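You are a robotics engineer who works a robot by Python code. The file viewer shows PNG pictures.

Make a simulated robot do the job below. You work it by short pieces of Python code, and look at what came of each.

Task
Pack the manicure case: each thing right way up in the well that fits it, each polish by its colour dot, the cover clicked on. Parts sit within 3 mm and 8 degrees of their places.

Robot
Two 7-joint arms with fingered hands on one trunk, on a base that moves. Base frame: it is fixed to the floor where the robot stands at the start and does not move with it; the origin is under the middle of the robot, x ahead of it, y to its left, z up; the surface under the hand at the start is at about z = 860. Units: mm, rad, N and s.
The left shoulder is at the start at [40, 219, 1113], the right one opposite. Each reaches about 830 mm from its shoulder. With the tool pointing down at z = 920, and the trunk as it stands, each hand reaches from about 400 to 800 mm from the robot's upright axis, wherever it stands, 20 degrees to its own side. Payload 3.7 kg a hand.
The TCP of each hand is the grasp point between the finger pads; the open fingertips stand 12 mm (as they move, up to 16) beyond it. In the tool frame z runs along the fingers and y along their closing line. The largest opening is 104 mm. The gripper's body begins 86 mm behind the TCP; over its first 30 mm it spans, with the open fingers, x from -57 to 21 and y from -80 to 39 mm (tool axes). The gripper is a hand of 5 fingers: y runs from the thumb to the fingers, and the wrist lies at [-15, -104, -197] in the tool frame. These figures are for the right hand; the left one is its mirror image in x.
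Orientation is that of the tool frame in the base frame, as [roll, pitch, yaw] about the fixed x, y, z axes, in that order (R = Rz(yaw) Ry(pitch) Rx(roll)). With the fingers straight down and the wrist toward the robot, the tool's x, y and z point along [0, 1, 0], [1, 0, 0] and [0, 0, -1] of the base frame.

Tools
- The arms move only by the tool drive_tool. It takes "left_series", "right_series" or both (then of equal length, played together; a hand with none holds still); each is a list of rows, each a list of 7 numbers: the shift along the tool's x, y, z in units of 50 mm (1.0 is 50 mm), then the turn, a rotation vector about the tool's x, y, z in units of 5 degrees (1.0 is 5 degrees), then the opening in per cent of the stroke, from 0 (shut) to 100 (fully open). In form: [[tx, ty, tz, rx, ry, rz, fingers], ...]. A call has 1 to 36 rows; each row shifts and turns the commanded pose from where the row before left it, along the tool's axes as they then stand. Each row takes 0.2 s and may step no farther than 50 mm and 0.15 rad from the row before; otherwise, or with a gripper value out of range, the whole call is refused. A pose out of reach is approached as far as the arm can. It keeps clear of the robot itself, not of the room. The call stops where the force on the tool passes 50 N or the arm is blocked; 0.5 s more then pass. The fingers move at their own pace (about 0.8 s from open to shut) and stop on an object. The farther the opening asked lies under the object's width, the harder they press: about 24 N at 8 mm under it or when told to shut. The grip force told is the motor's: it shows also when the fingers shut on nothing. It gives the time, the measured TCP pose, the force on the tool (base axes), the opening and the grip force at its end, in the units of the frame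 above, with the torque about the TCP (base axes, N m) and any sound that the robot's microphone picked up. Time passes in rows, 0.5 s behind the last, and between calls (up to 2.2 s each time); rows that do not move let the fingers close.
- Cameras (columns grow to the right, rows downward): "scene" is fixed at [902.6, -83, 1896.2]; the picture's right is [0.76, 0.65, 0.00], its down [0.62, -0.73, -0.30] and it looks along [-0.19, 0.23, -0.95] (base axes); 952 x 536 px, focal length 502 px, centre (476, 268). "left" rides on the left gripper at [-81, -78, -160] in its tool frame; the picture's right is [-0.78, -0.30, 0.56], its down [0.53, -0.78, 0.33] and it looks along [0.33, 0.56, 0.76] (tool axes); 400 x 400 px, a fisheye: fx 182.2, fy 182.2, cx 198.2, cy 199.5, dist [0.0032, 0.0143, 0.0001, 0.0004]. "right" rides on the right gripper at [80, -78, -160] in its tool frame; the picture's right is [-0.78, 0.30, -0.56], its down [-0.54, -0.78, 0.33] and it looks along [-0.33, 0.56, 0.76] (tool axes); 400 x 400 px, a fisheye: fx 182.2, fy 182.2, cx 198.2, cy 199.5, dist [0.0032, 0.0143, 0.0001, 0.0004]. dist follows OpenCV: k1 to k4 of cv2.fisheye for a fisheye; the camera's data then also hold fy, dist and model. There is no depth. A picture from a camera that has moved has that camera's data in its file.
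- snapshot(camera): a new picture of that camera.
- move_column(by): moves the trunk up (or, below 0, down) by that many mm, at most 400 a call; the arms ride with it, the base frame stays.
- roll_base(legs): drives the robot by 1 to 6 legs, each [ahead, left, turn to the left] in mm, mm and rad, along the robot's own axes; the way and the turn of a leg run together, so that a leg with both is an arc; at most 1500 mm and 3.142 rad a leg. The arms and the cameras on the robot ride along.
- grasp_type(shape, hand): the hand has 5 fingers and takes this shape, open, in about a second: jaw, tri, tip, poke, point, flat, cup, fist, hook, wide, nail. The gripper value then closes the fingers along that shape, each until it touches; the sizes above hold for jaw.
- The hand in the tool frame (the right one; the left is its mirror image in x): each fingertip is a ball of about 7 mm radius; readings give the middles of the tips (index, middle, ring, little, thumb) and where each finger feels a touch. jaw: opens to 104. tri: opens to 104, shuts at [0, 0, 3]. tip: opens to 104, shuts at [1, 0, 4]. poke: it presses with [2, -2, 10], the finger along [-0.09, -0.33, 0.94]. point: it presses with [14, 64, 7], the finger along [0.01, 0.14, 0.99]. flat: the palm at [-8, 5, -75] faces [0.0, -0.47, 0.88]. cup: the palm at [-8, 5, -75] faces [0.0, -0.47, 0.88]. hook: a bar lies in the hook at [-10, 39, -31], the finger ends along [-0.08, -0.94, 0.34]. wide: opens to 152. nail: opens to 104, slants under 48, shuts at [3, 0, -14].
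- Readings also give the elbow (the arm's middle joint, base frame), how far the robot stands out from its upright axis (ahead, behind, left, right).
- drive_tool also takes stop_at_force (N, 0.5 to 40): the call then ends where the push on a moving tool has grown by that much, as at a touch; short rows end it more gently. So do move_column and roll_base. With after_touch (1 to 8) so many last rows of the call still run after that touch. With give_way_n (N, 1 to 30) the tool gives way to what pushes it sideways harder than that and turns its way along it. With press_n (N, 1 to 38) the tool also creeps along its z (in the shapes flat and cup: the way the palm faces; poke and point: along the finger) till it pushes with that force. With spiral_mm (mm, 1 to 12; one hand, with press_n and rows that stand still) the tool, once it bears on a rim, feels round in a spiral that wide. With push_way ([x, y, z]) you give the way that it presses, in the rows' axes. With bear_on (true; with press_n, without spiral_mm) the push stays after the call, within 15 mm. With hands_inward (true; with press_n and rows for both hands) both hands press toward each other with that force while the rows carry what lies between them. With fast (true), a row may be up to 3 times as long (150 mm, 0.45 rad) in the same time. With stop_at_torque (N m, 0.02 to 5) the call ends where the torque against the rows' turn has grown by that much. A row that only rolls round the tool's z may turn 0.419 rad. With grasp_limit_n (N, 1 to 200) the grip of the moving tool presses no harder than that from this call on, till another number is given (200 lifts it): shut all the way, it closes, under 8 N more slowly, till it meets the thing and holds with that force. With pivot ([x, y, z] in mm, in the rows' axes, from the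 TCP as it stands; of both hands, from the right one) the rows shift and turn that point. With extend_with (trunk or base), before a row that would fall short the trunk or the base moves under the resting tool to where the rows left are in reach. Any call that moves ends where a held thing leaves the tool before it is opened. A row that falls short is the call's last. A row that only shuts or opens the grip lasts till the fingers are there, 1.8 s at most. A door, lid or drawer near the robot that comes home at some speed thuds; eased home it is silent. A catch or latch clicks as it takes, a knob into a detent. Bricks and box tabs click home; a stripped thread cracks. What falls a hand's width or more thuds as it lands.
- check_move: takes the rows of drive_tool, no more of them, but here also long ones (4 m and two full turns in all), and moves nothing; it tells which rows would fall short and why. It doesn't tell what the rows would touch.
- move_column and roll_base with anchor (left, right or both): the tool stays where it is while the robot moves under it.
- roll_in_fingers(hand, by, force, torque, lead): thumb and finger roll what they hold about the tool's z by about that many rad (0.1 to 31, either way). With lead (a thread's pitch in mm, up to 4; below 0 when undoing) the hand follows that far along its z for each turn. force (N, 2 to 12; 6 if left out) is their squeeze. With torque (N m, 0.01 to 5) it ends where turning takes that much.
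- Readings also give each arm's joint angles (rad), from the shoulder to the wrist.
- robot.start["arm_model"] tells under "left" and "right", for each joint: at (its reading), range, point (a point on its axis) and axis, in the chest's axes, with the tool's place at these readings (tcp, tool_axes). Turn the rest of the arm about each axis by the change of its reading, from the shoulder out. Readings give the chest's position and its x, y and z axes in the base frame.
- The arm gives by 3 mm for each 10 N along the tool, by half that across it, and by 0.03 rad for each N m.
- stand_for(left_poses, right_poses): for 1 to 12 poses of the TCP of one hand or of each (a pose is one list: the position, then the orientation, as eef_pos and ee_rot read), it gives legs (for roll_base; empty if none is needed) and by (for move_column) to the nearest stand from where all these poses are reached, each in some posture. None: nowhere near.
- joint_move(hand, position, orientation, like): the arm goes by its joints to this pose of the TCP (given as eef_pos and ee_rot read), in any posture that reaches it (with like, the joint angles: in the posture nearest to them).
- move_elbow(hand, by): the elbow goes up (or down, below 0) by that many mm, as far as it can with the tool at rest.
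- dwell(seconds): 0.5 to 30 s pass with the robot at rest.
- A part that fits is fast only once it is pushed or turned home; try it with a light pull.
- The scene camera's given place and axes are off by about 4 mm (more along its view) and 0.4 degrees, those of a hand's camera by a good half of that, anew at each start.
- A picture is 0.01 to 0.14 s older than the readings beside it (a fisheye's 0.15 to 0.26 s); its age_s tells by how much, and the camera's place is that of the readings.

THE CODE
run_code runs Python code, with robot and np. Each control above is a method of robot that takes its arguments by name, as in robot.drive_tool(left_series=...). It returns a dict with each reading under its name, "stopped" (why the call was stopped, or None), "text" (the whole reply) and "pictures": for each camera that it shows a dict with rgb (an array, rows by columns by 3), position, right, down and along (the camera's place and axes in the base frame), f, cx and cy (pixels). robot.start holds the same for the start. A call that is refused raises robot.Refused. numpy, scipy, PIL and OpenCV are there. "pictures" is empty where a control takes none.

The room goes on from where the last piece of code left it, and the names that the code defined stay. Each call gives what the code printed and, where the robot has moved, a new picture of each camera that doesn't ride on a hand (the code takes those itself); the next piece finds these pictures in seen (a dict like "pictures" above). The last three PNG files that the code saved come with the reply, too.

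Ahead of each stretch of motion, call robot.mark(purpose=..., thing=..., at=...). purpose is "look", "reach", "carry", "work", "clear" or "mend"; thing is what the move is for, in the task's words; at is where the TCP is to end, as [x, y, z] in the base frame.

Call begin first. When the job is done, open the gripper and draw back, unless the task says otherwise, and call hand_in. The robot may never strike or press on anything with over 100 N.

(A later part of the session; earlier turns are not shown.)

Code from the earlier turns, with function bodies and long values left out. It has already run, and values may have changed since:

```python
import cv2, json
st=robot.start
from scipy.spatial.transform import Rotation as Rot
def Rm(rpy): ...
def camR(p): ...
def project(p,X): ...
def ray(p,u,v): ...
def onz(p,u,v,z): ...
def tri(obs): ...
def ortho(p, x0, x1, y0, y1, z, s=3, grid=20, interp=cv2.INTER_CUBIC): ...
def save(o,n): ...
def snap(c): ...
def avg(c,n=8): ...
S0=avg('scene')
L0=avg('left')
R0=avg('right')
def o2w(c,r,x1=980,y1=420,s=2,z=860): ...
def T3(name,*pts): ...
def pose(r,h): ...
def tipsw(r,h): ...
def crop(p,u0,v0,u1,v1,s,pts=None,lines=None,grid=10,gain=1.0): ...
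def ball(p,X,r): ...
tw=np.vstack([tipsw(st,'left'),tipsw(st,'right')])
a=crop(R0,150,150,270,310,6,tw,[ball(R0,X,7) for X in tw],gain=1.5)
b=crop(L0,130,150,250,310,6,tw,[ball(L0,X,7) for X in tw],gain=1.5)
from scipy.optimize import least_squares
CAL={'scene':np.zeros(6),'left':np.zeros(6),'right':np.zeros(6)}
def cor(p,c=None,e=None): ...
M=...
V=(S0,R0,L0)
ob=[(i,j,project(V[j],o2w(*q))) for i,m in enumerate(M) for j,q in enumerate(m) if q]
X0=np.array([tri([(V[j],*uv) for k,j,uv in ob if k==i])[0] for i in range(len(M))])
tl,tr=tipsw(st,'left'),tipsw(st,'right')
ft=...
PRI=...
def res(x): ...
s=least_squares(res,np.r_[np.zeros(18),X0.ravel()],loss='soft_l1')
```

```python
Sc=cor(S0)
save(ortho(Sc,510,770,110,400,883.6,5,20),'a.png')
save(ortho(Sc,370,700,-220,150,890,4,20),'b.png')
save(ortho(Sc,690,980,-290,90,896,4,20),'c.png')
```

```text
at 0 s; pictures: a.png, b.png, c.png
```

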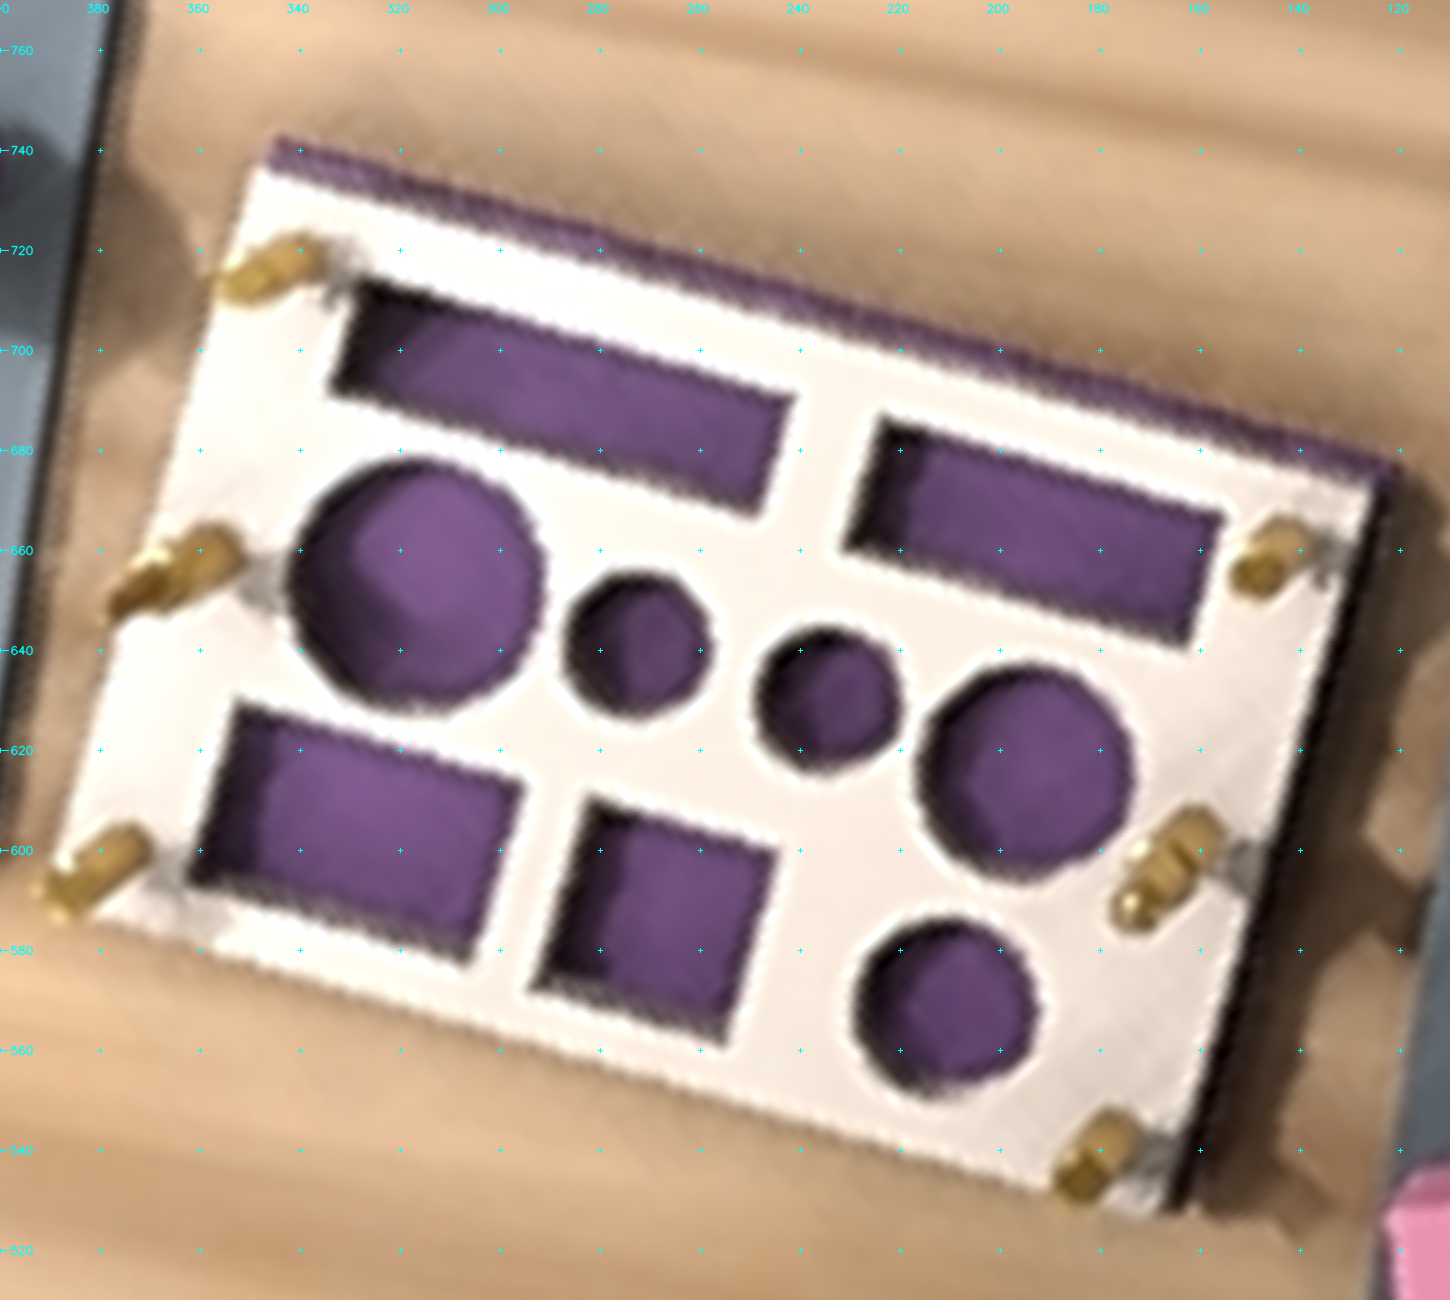

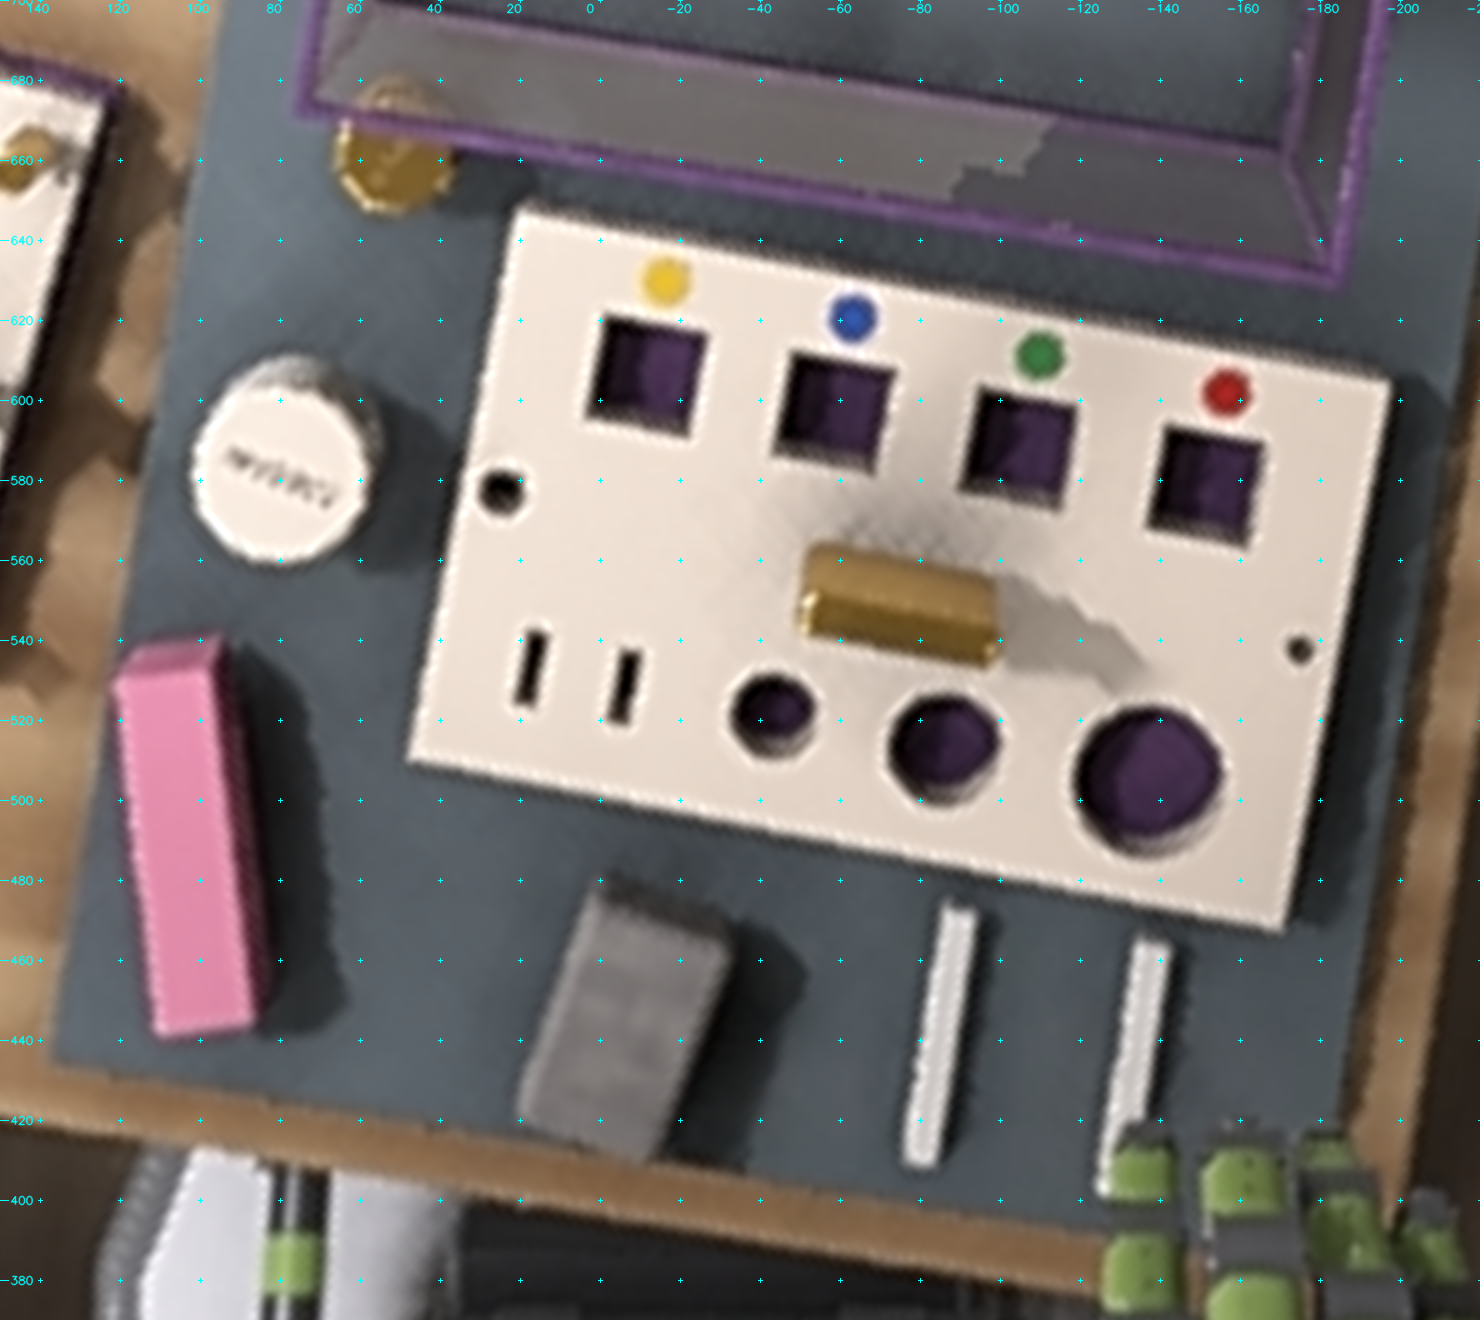

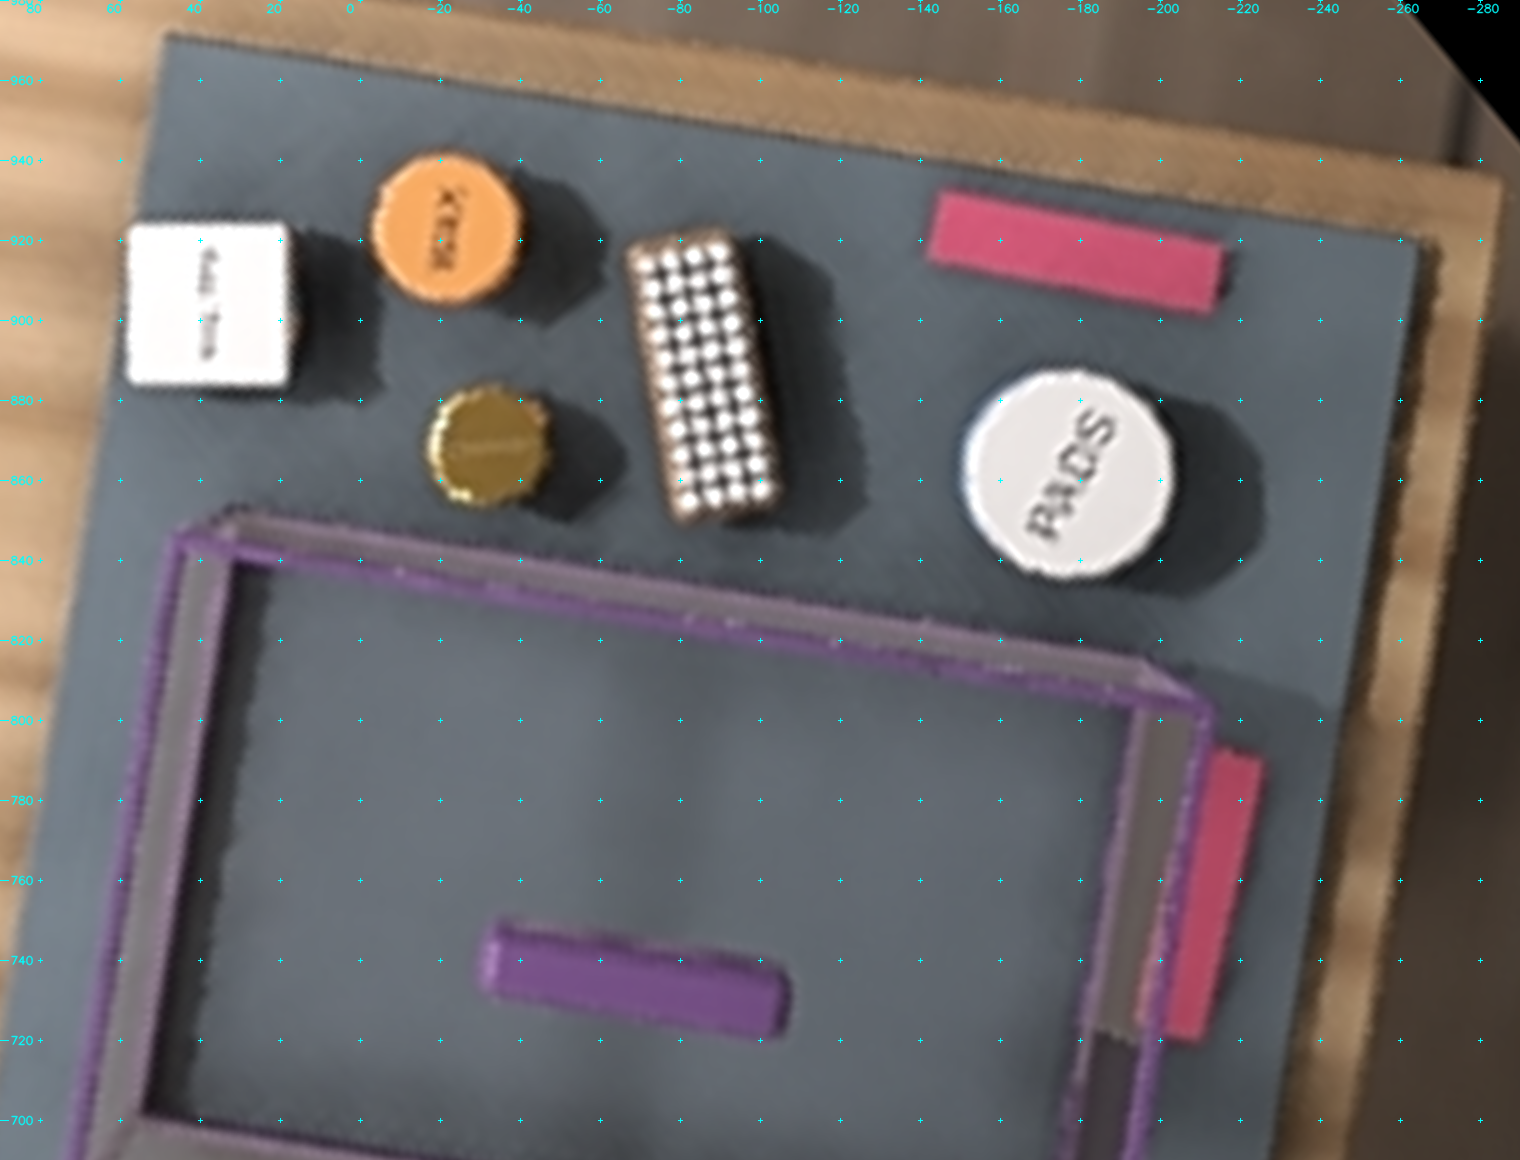

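```python
save(crop(cor(S0),500,120,660,280,8),'a.png')
save(crop(cor(R0),10,35,110,125,12,gain=1.2),'b.png')
save(crop(cor(L0),240,45,380,165,10,gain=1.5),'c.png')
```

```text
at 0 s; pictures: a.png, b.png, c.png
```

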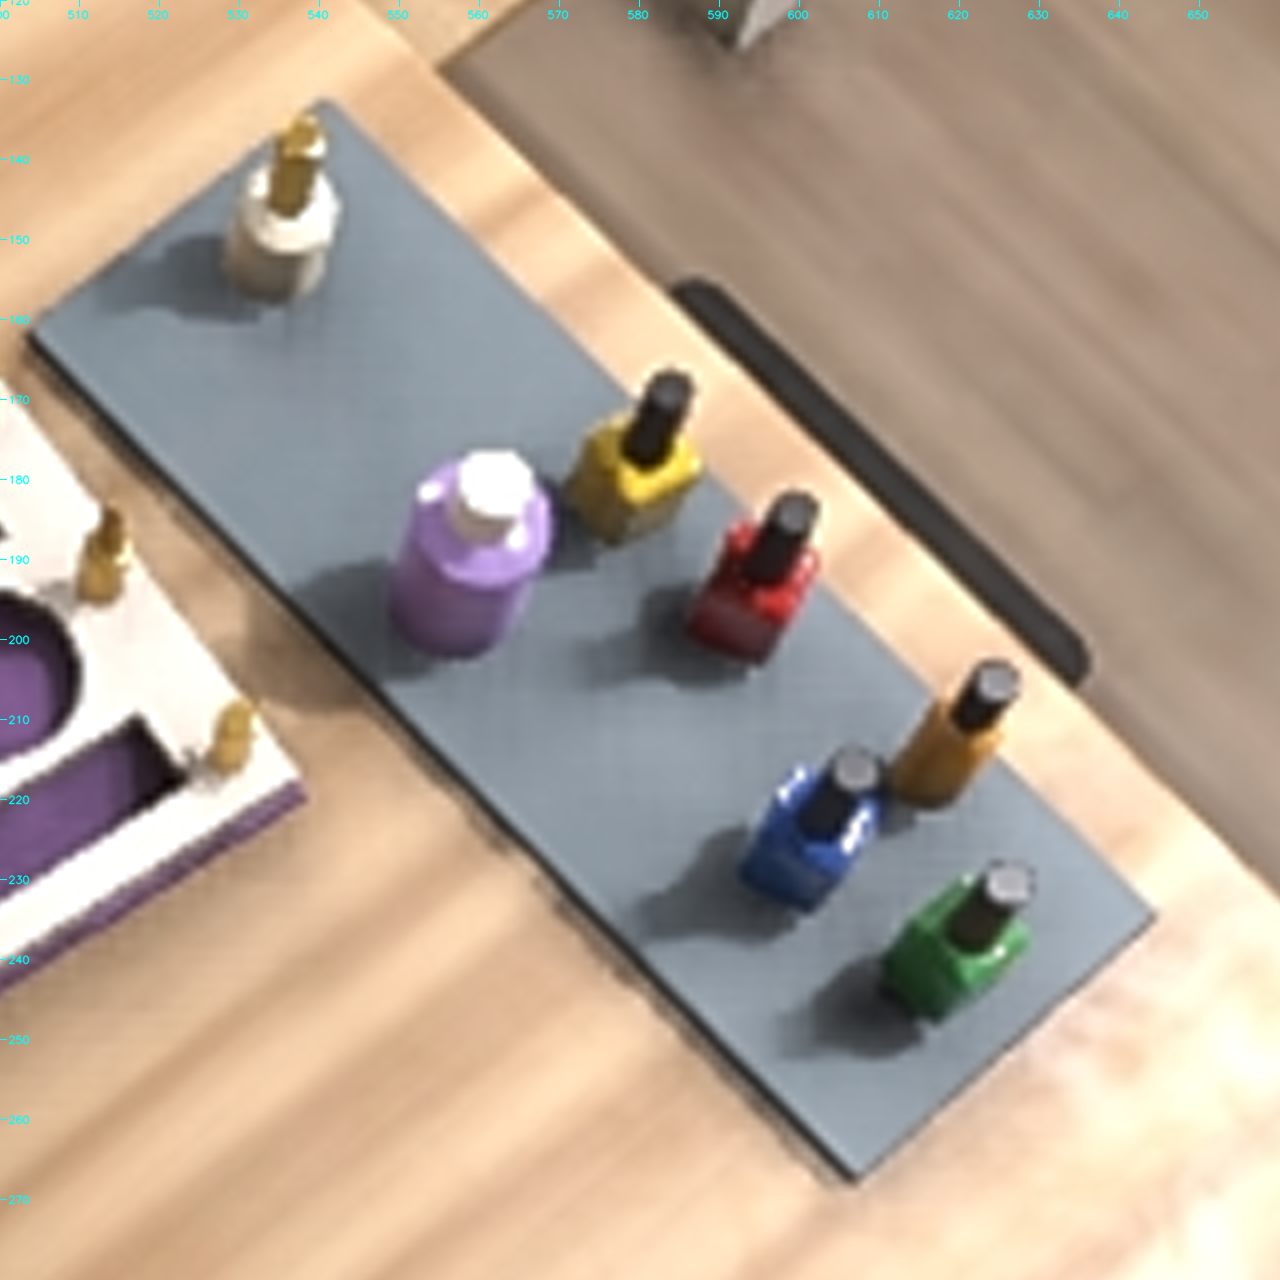

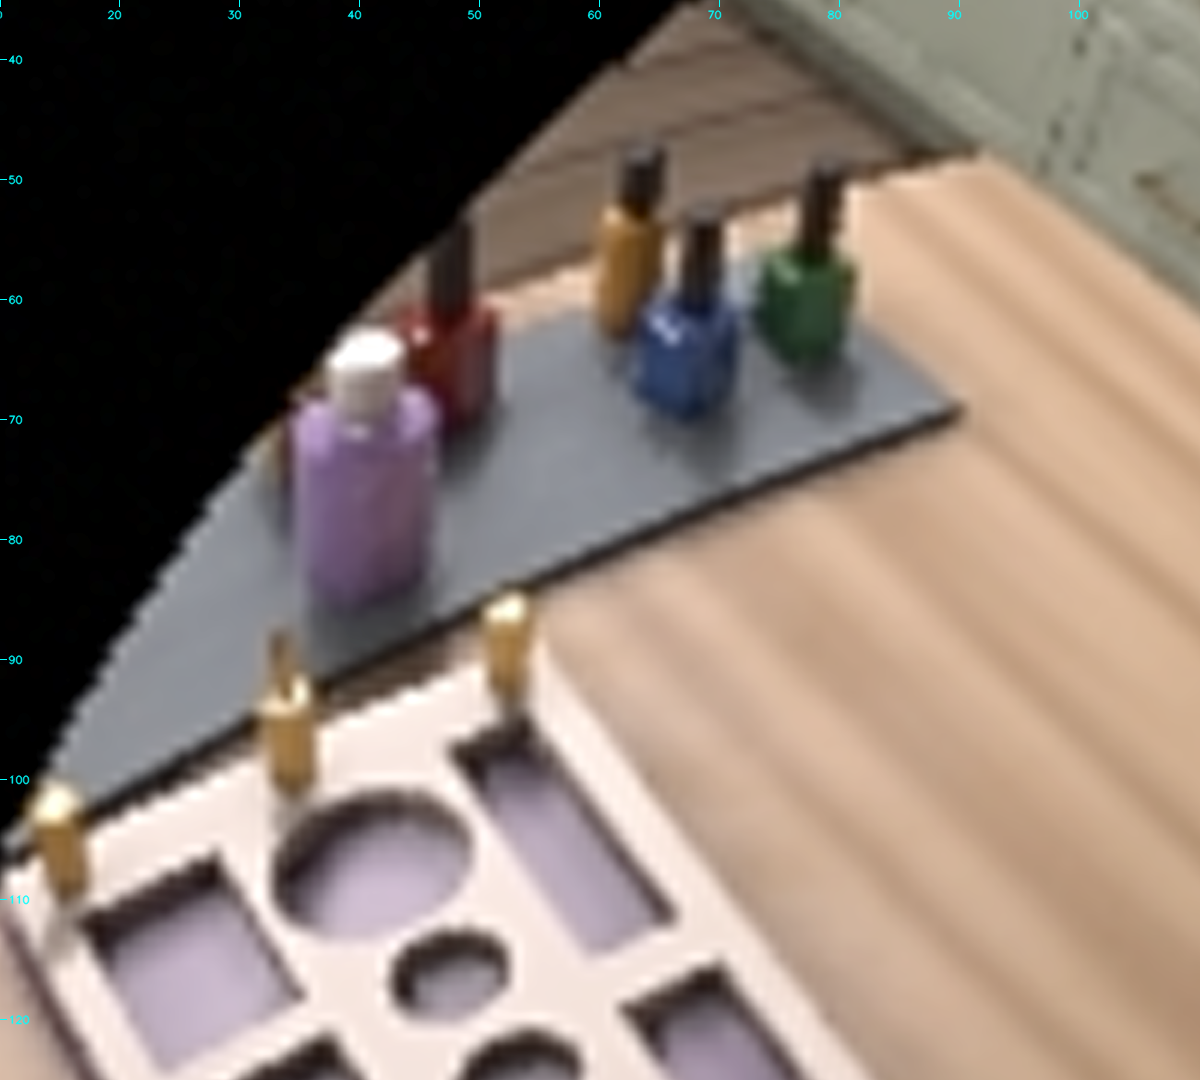

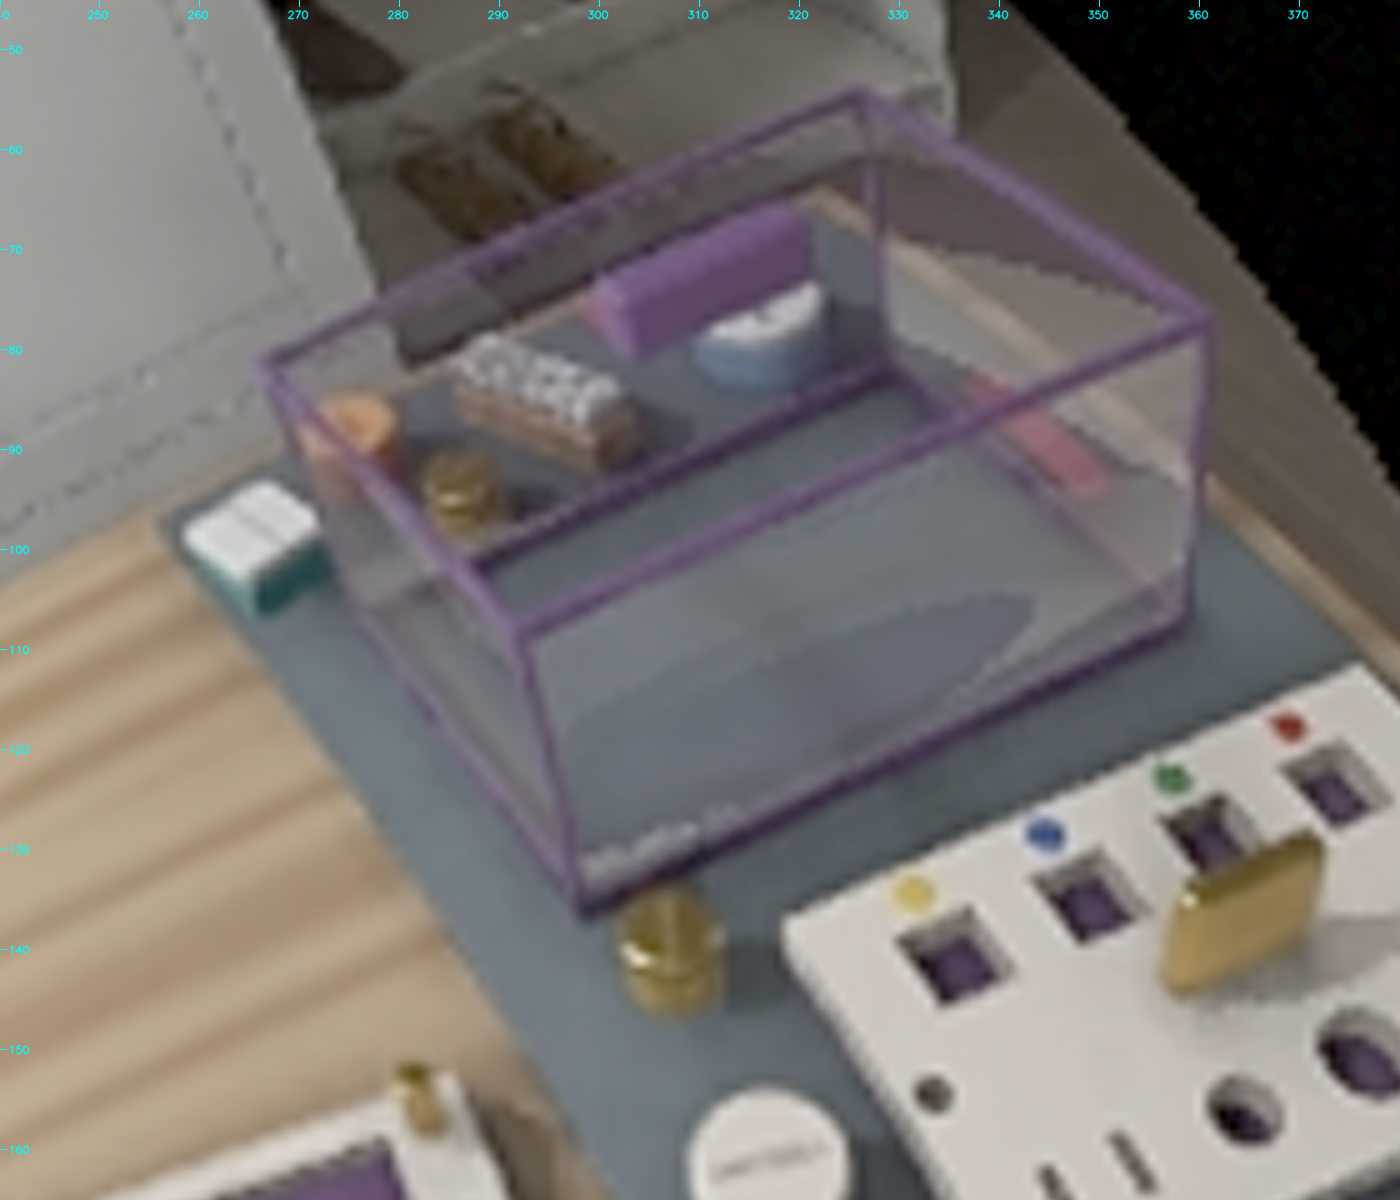

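```python
save(crop(cor(S0),170,0,660,290,3,grid=20,gain=1.5),'a.png')
save(crop(cor(L0),80,220,400,400,4.5,grid=20,gain=1.7),'b.png')
save(crop(cor(R0),0,180,300,400,4.5,grid=20,gain=1.7),'c.png')
```

```text
at 0 s; pictures: a.png, b.png, c.png
```

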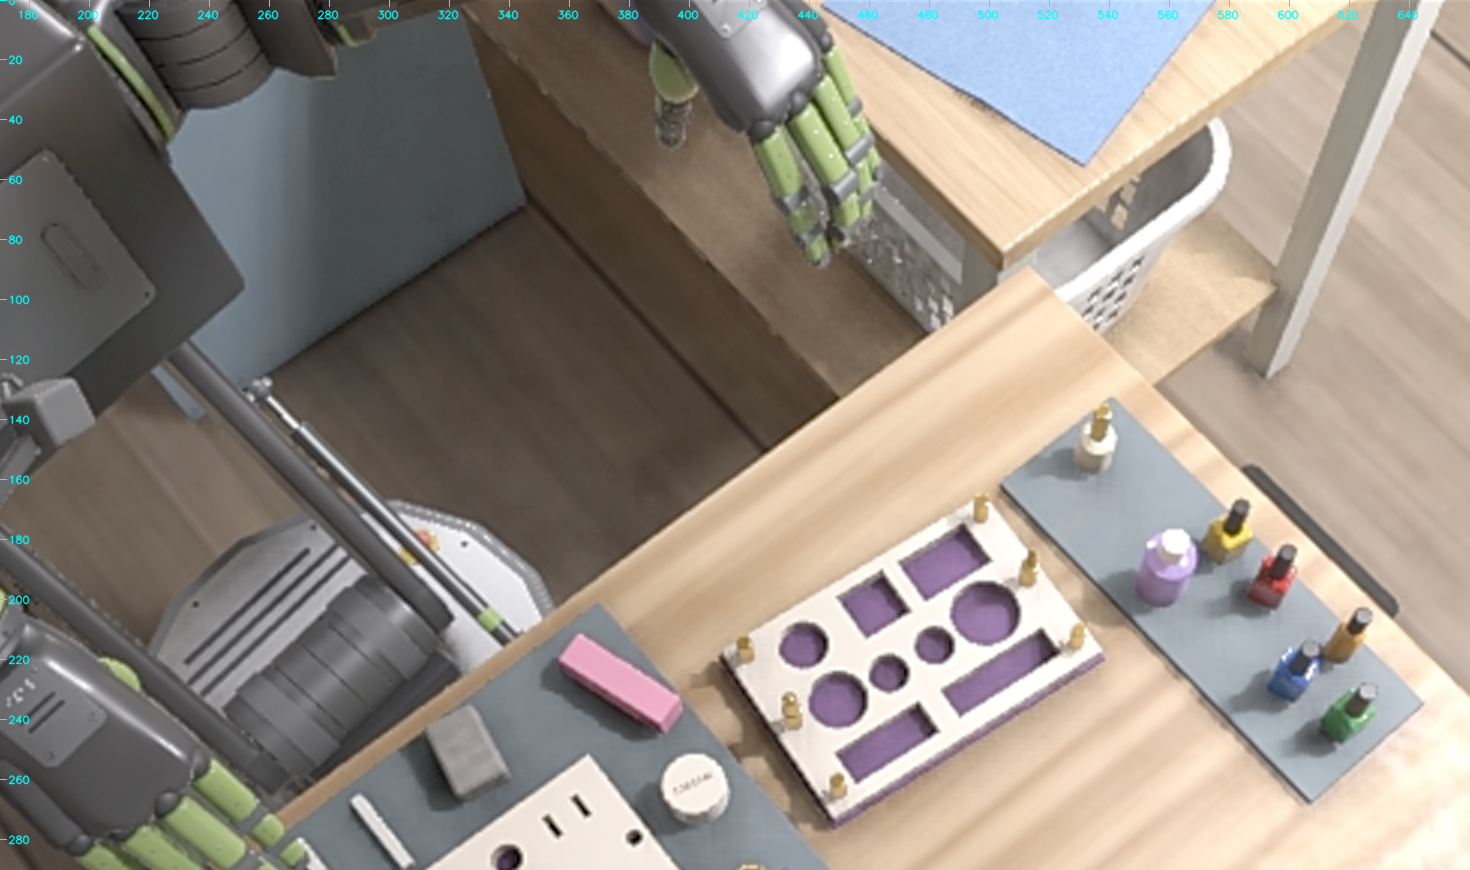

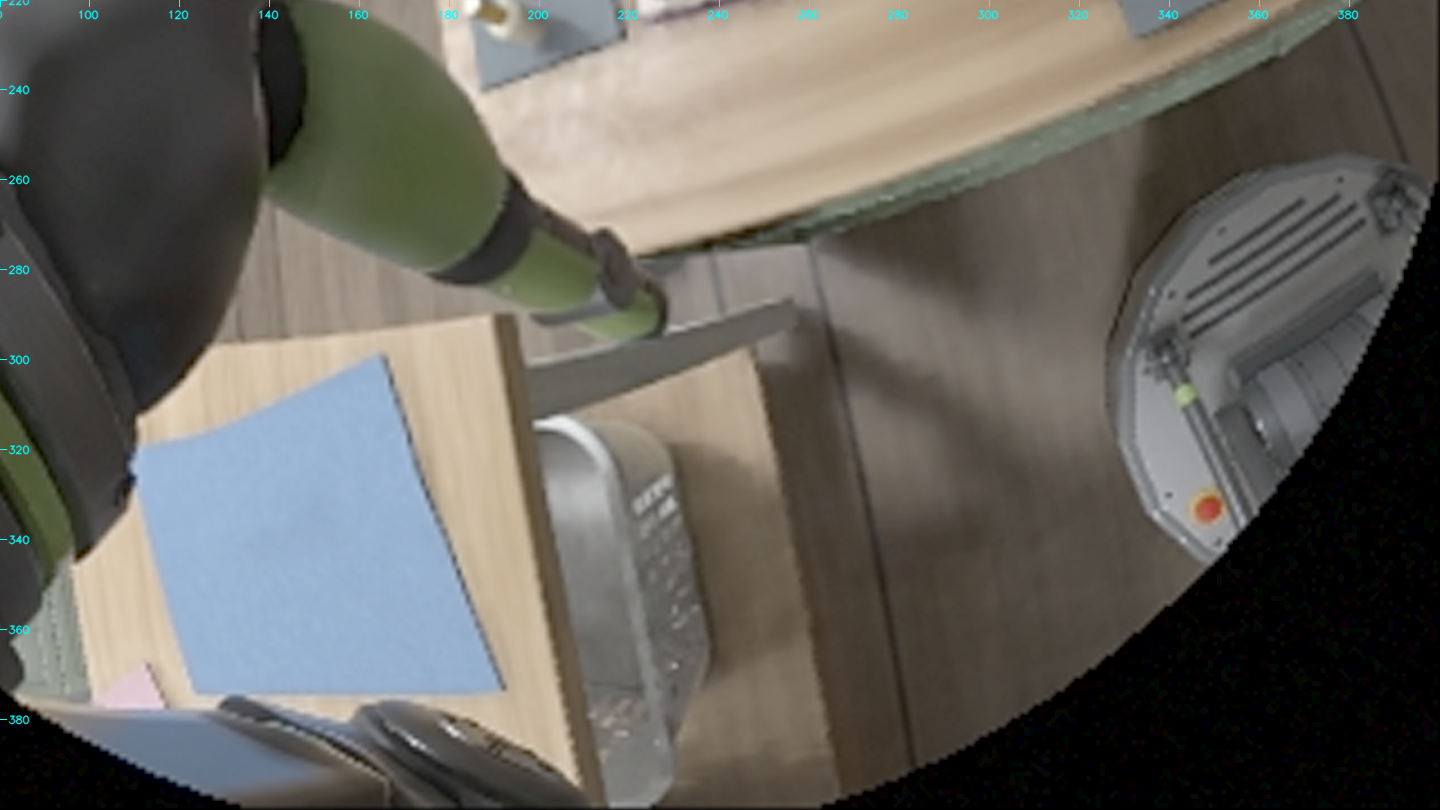

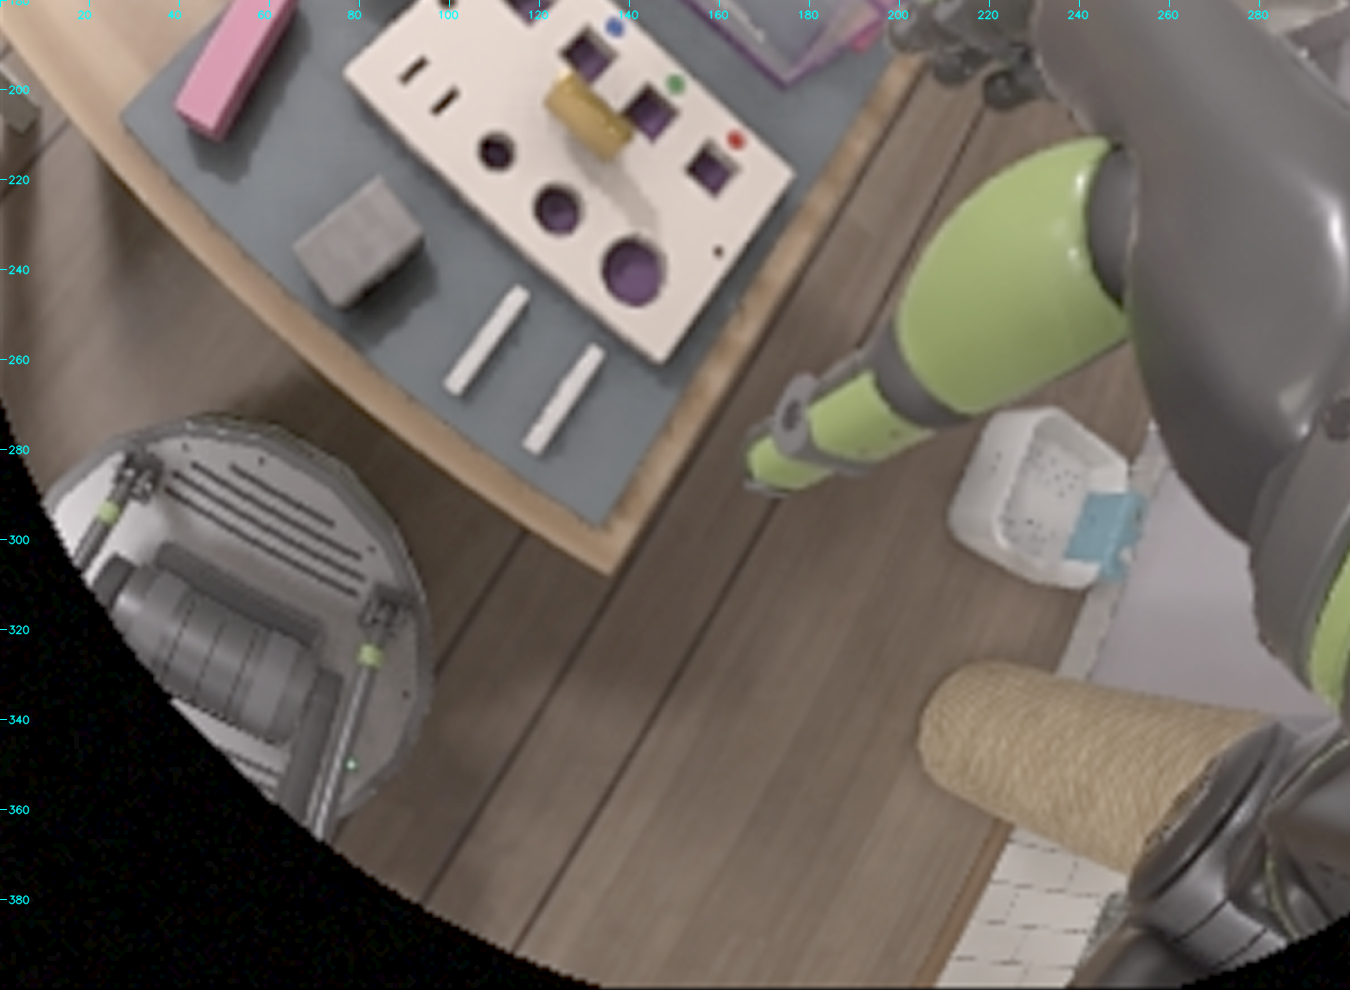

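```python
Sc,Rc,Lc=cor(S0),cor(R0),cor(L0)
print('side table corner',tri([(Sc,504.5,85),(Lc,190,290)]))
print('cloth corner',tri([(Sc,532,54),(Lc,165,299)]))
print('estop',tri([(Sc,312,180),(Lc,349,333)]))
print('strut foot',tri([(Rc,31,286),(Lc,339.5,300)]))
for n,uv in [('legfoot',(257,289))]: print(n,onz(Lc,*uv,0))
print('cart corner FL',onz(Sc,514,89,865),'FR',onz(Rc,135.5,308,865),'BL',onz(Sc,693,267,865),'BR',onz(Sc,408,530,865))
print('blue panel',onz(Sc,345,68,0),onz(Sc,236,139,0))
print('side table edge',onz(Lc,208,378,930),onz(Sc,460,45,930),onz(Sc,625,6,930))
print('shelf edge',onz(Sc,325,3,200),onz(Sc,450,133,200))
for z in (200,250,300):
  print(z,'base outline',[onz(Rc,*uv,z).round(0)[:2] for uv in [(10,292),(25,278),(49,272),(75,281),(90,300),(96,330),(90,348)]],[onz(Lc,*uv,z).round(0)[:2] for uv in [(380,254),(352,262),(333,282),(326,305),(336,335)]])
print('cart bottom edge',[onz(Lc,*uv,100).round(0) for uv in [(262,273),(300,261),(360,234)]])
print('post',onz(Rc,215,345,0),'litter',onz(Rc,212,295,0))
print('wardrobe',onz(Sc,808,505,0),'stool',onz(Sc,830,25,0),onz(Sc,890,63,0))
```

```text
side table corner (array([455.94669792, 581.16159259, 859.01996131]), [1.0811454767561115, 1.0811454767560826])
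cloth corner (array([454.37525354, 690.10504647, 866.59785843]), [2.4753932689370024, 2.4753932689369953])
estop (array([-51.70216129, 189.69583986, 303.66205381]), [4.99341487972296, 4.993414879723014])
strut foot (array([127.32899666, 164.88452711, 260.36354584]), [3.1510274926994697, 3.1510274926994586])
legfoot [396.77813876 637.8682479    0.        ]
cart corner FL [482.89234104 584.75037272 865.        ] FR [ 348.85250729 -196.40049292  865.        ] BL [1062.85575624  483.07167474  865.        ] BR [ 936.91333148 -291.96362062  865.        ]
blue panel [-518.45391471  733.43703973    0.        ] [-613.6805783   170.85079675    0.        ]
side table edge [192.42276294 564.53753871 930.        ] [337.15961588 554.96304424 930.        ] [564.62942327 904.04886968 930.        ]
shelf edge [-663.55001558  827.45604338  200.        ] [149.41414447 696.43813422 200.        ]
200 base outline [array([ 16., 271.]), array([135., 227.]), array([241., 120.]), array([273., -31.]), array([ 215., -151.]), array([  62., -247.]), array([ -60., -252.])] [array([ 205., -166.]), array([263.,   3.]), array([223., 152.]), array([122., 241.]), array([-74., 253.])]
250 base outline [array([ 33., 257.]), array([146., 214.]), array([248., 113.]), array([279., -32.]), array([ 223., -146.]), array([  77., -238.]), array([ -39., -243.])] [array([ 213., -149.]), array([268.,  14.]), array([230., 156.]), array([133., 241.]), array([-54., 252.])]
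300 base outline [array([ 50., 242.]), array([158., 202.]), array([254., 105.]), array([284., -33.]), array([ 231., -142.]), array([  92., -229.]), array([ -19., -234.])] [array([ 220., -131.]), array([273.,  24.]), array([237., 159.]), array([145., 241.]), array([-34., 251.])]
cart bottom edge [array([482., 533., 100.]), array([434., 272., 100.]), array([ 370., -152.,  100.])]
post [  127.59360908 -1289.27347315     0.        ] litter [  572.57110296 -1080.63338689     0.        ]
wardrobe [1975.77661124  480.33428175    0.        ] stool [1039.37672884 2399.76992878    0.        ] [1.35556717e+03 2.38700864e+03 2.27373675e-13]
at 0 s; pictures: none, as the robot has not moved
```

```python
AM=st['arm_model']
def rv(a,q): return Rot.from_rotvec(np.multiply.outer(q,a)).as_matrix()
def isect(ps,axs):
    A=np.zeros((3,3));b=np.zeros(3)
    for p,d in zip(ps,axs):
        Mx=np.eye(3)-np.outer(d,d);A+=Mx;b+=Mx@p
    X=np.linalg.solve(A,b); return X,[np.linalg.norm(np.cross(X-p,d)) for p,d in zip(ps,axs)]
ARM={}
for h in AM:
    m=AM[h];ax=np.array(m['axis']);ax/=np.linalg.norm(ax,axis=1)[:,None];pt=np.array(m['point'])
    S,e1=isect(pt[:3],ax[:3]);W,e2=isect(pt[4:],ax[4:])
    R0t=np.array(m['tool_axes']).T;U,_,Vt=np.linalg.svd(R0t);R0t=U@Vt
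    ARM[h]=dict(ax=ax,pt=pt,S=S,W=W,R=R0t,tcp=np.array(m['tcp']),q0=np.array(m['at']),rng=np.array(m['range']),wt=R0t.T@(W-m['tcp']))
    A=ARM[h]; qs=np.linspace(A['rng'][3,0],A['rng'][3,1],2000); Ws=pt[3]+rv(ax[3],qs-A['q0'][3])@(W-pt[3]); d=np.linalg.norm(Ws-S,axis=1)
    k=d.argmax();A['q4s']=qs[k:][::-1];A['ds']=d[k:][::-1]
    print(h,S.round(1),np.round(e1,2),W.round(1),np.round(e2,2),A['wt'].round(1),d.max(),qs[k],d.min(),'J7 axis in tool',(R0t.T@ax[6]).round(3))
def fk(h,q):
    A=ARM[h];R=np.eye(3);t=np.zeros(3);P=[]
    for i in range(7):
        P.append(R@A['pt'][i]+t)
        Ri=rv(A['ax'][i],q[i]-A['q0'][i]); t=t+R@(A['pt'][i]-Ri@A['pt'][i]); R=R@Ri
    return R@A['tcp']+t,R@A['R'],P
def pk1(a,u,v):
    u=u-np.sum(u*a,-1,keepdims=True)*a;v=v-np.sum(v*a,-1,keepdims=True)*a
    return np.arctan2(np.cross(u,v)@a,np.sum(u*v,-1))
def dec(R,a1,a2,a3):
    v=R@a3;c=a1@a2;al=(c*(a2@a3)-v@a1)/(c*c-1);be=(c*(v@a1)-a2@a3)/(c*c-1);n=np.cross(a1,a2)
    g2=(1-al**2-be**2-2*al*be*c)/(n@n);out=[]
    for sg in (1,-1):
        z=al[:,None]*a1+be[:,None]*a2+sg*np.sqrt(np.maximum(g2,0))[:,None]*n
        t2=pk1(a2,np.broadcast_to(a3,z.shape),z);t1=pk1(a1,z,v)
        Rr=np.swapaxes(rv(a1,t1)@rv(a2,t2),1,2)@R;u=np.cross(a3,a2)
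        t3=pk1(a3,np.broadcast_to(u,z.shape),Rr@u);out.append(np.stack([t1,t2,t3],1))
    return out
PH=np.radians(np.arange(-180,180,4.))
def wrap(a): return (a+np.pi)%(2*np.pi)-np.pi
def ik_all(h,P,R):
    # chest frame; returns q, margin, elbow
    A=ARM[h];W=P+R@A['wt'];d=np.linalg.norm(W-A['S'])
    if d>A['ds'][-1] or d<A['ds'][0]: return None
    q4=np.interp(d,A['ds'],A['q4s']);R4=rv(A['ax'][3],q4-A['q0'][3]);W4=A['pt'][3]+R4@(A['W']-A['pt'][3])
    u=(W4-A['S'])/d;v=(W-A['S'])/d;n=np.cross(u,v);Rb=rv(n/(np.linalg.norm(n)+1e-12),np.arctan2(np.linalg.norm(n),u@v))
    R3=rv(v,PH)@Rb;E=A['S']+R3@(A['pt'][3]-A['S'])
    Rw=np.swapaxes(R3@R4,1,2)@R@A['R'].T
    mid=A['rng'].mean(1);Q=[]
    for a in dec(R3,*A['ax'][:3]):
        for b in dec(Rw,*A['ax'][4:]):
            q=np.c_[a,np.full(len(PH),q4-A['q0'][3]),b]+A['q0'];Q.append(mid+wrap(q-mid))
    Q=np.vstack(Q);mg=np.minimum(Q-A['rng'][:,0],A['rng'][:,1]-Q)
    return Q,mg.min(1),np.tile(E,(4,1)),d
def Rz(a): return rv(np.array([0,0,1.]),a)
RD=np.array([[0,1,0],[1,0,0],[0,0,-1.]])
def Rdown(yaw,ty=0,tx=0): return Rz(np.radians(yaw))@RD@rv(np.array([0,1.,0]),np.radians(ty))@rv(np.array([1.,0,0]),np.radians(tx))
def reach(h,P,R,B=(0,0,0),cz=1111,full=False,emin=960,branch=True):
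    Rb=Rz(np.radians(B[2]));c=np.array([B[0],B[1],cz])+Rb@[2,0.8,0]
    o=ik_all(h,Rb.T@(np.array(P,float)-c),Rb.T@R)
    if o is None: return (-9,None,None) if full else -9
    Q,mg,E,d=o;sg=1 if h=='left' else -1
    ok=(E[:,2]+cz>emin)&((sg*E[:,1]>190)|(E[:,0]>230))
    if branch: ok&=(Q[:,5]<0)
    mg=np.where(ok,np.minimum(mg,(ARM[h]['ds'][-1]-d)/100),-5);k=mg.argmax()
    return (mg[k],Q[k],c+Rb@E[k]) if full else mg[k]
def yawrange(h,P,B=(0,0,0),cz=1111,ty=0,m=0.08):
    ys=np.arange(-180,180,5);ok=np.array([reach(h,P,Rdown(y,ty),B,cz)>m for y in ys])
    out=[];i=0
    while i<len(ys):
        if ok[i]:
            j=i
            while j+1<len(ys) and ok[j+1]: j+=1
            out.append((int(ys[i]),int(ys[j])));i=j
        i+=1
    return out
print(reach('right',st['right_eef_pos'],Rm(st['right_ee_rot']),full=True),st['right_joint angles'])
for cz in (1111,1170,1230):
  for P in [(450,-400,900),(450,-219,900),(450,0,900),(450,150,900),(550,-400,900),(550,-219,900),(550,0,900),(550,150,900),(650,-219,900),(650,0,900),(720,-219,900)]:
    print(cz,P,yawrange('right',P,cz=cz))
```

```text
left [ 37.8 218.2   0.8] [0.01 0.02 0.02] [344.7 329.5 265.4] [0.02 0.04 0.05] [  15.  -104.4 -197.3] 611.4351051471102 0.13161439219609805 227.7712306707558 J7 axis in tool [ 0.    -0.602 -0.799]
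right [  37.8 -220.1    0.4] [0.02 0.04 0.05] [ 364.3 -148.5  231.1] [0.03 0.01 0.03] [ -15.  -104.4 -197.3] 611.3901479889398 0.13161439219609805 227.74055648487655 J7 axis in tool [0.    0.602 0.799]
(np.float64(0.5990932145461878), array([ 2.36796679,  0.65791777, -1.81768714,  1.80900533,  1.65538076,
       -1.39600111,  1.12781287]), array([ 226.61551117, -398.02935856, 1296.33992173])) [1.684, 0.541, -0.902, 1.822, 1.187, -2.012, 1.04]
1111 (450, -400, 900) [(-180, 175)]
1111 (450, -219, 900) [(-180, -145), (-110, 175)]
1111 (450, 0, 900) [(-180, -140), (-105, 175)]
1111 (450, 150, 900) [(-30, 145)]
1111 (550, -400, 900) [(-145, 90)]
1111 (550, -219, 900) [(-155, 140)]
1111 (550, 0, 900) [(-90, 125)]
1111 (550, 150, 900) [(-15, 95)]
1111 (650, -219, 900) [(-85, 70)]
1111 (650, 0, 900) [(-45, 70)]
1111 (720, -219, 900) [(-45, 30)]
1170 (450, -400, 900) [(-180, 175)]
1170 (450, -219, 900) [(-180, -145), (-105, 175)]
1170 (450, 0, 900) [(-180, -135), (-100, 175)]
1170 (450, 150, 900) [(-30, 140)]
1170 (550, -400, 900) [(-145, 90)]
1170 (550, -219, 900) [(-150, 135)]
1170 (550, 0, 900) [(-90, 120)]
1170 (550, 150, 900) [(-15, 95)]
1170 (650, -219, 900) [(-85, 70)]
1170 (650, 0, 900) [(-45, 65)]
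1170 (720, -219, 900) [(-40, 25)]
1230 (450, -400, 900) [(-180, 175)]
1230 (450, -219, 900) [(-180, -145), (-100, 175)]
1230 (450, 0, 900) [(-180, -140), (-95, 175)]
1230 (450, 150, 900) [(-30, 135)]
1230 (550, -400, 900) [(-135, 80)]
1230 (550, -219, 900) [(-140, 125)]
1230 (550, 0, 900) [(-85, 115)]
1230 (550, 150, 900) [(-10, 90)]
1230 (650, -219, 900) [(-80, 65)]
1230 (650, 0, 900) [(-35, 60)]
1230 (720, -219, 900) [(-35, 15)]
at 0 s; pictures: none, as the robot has not moved
```

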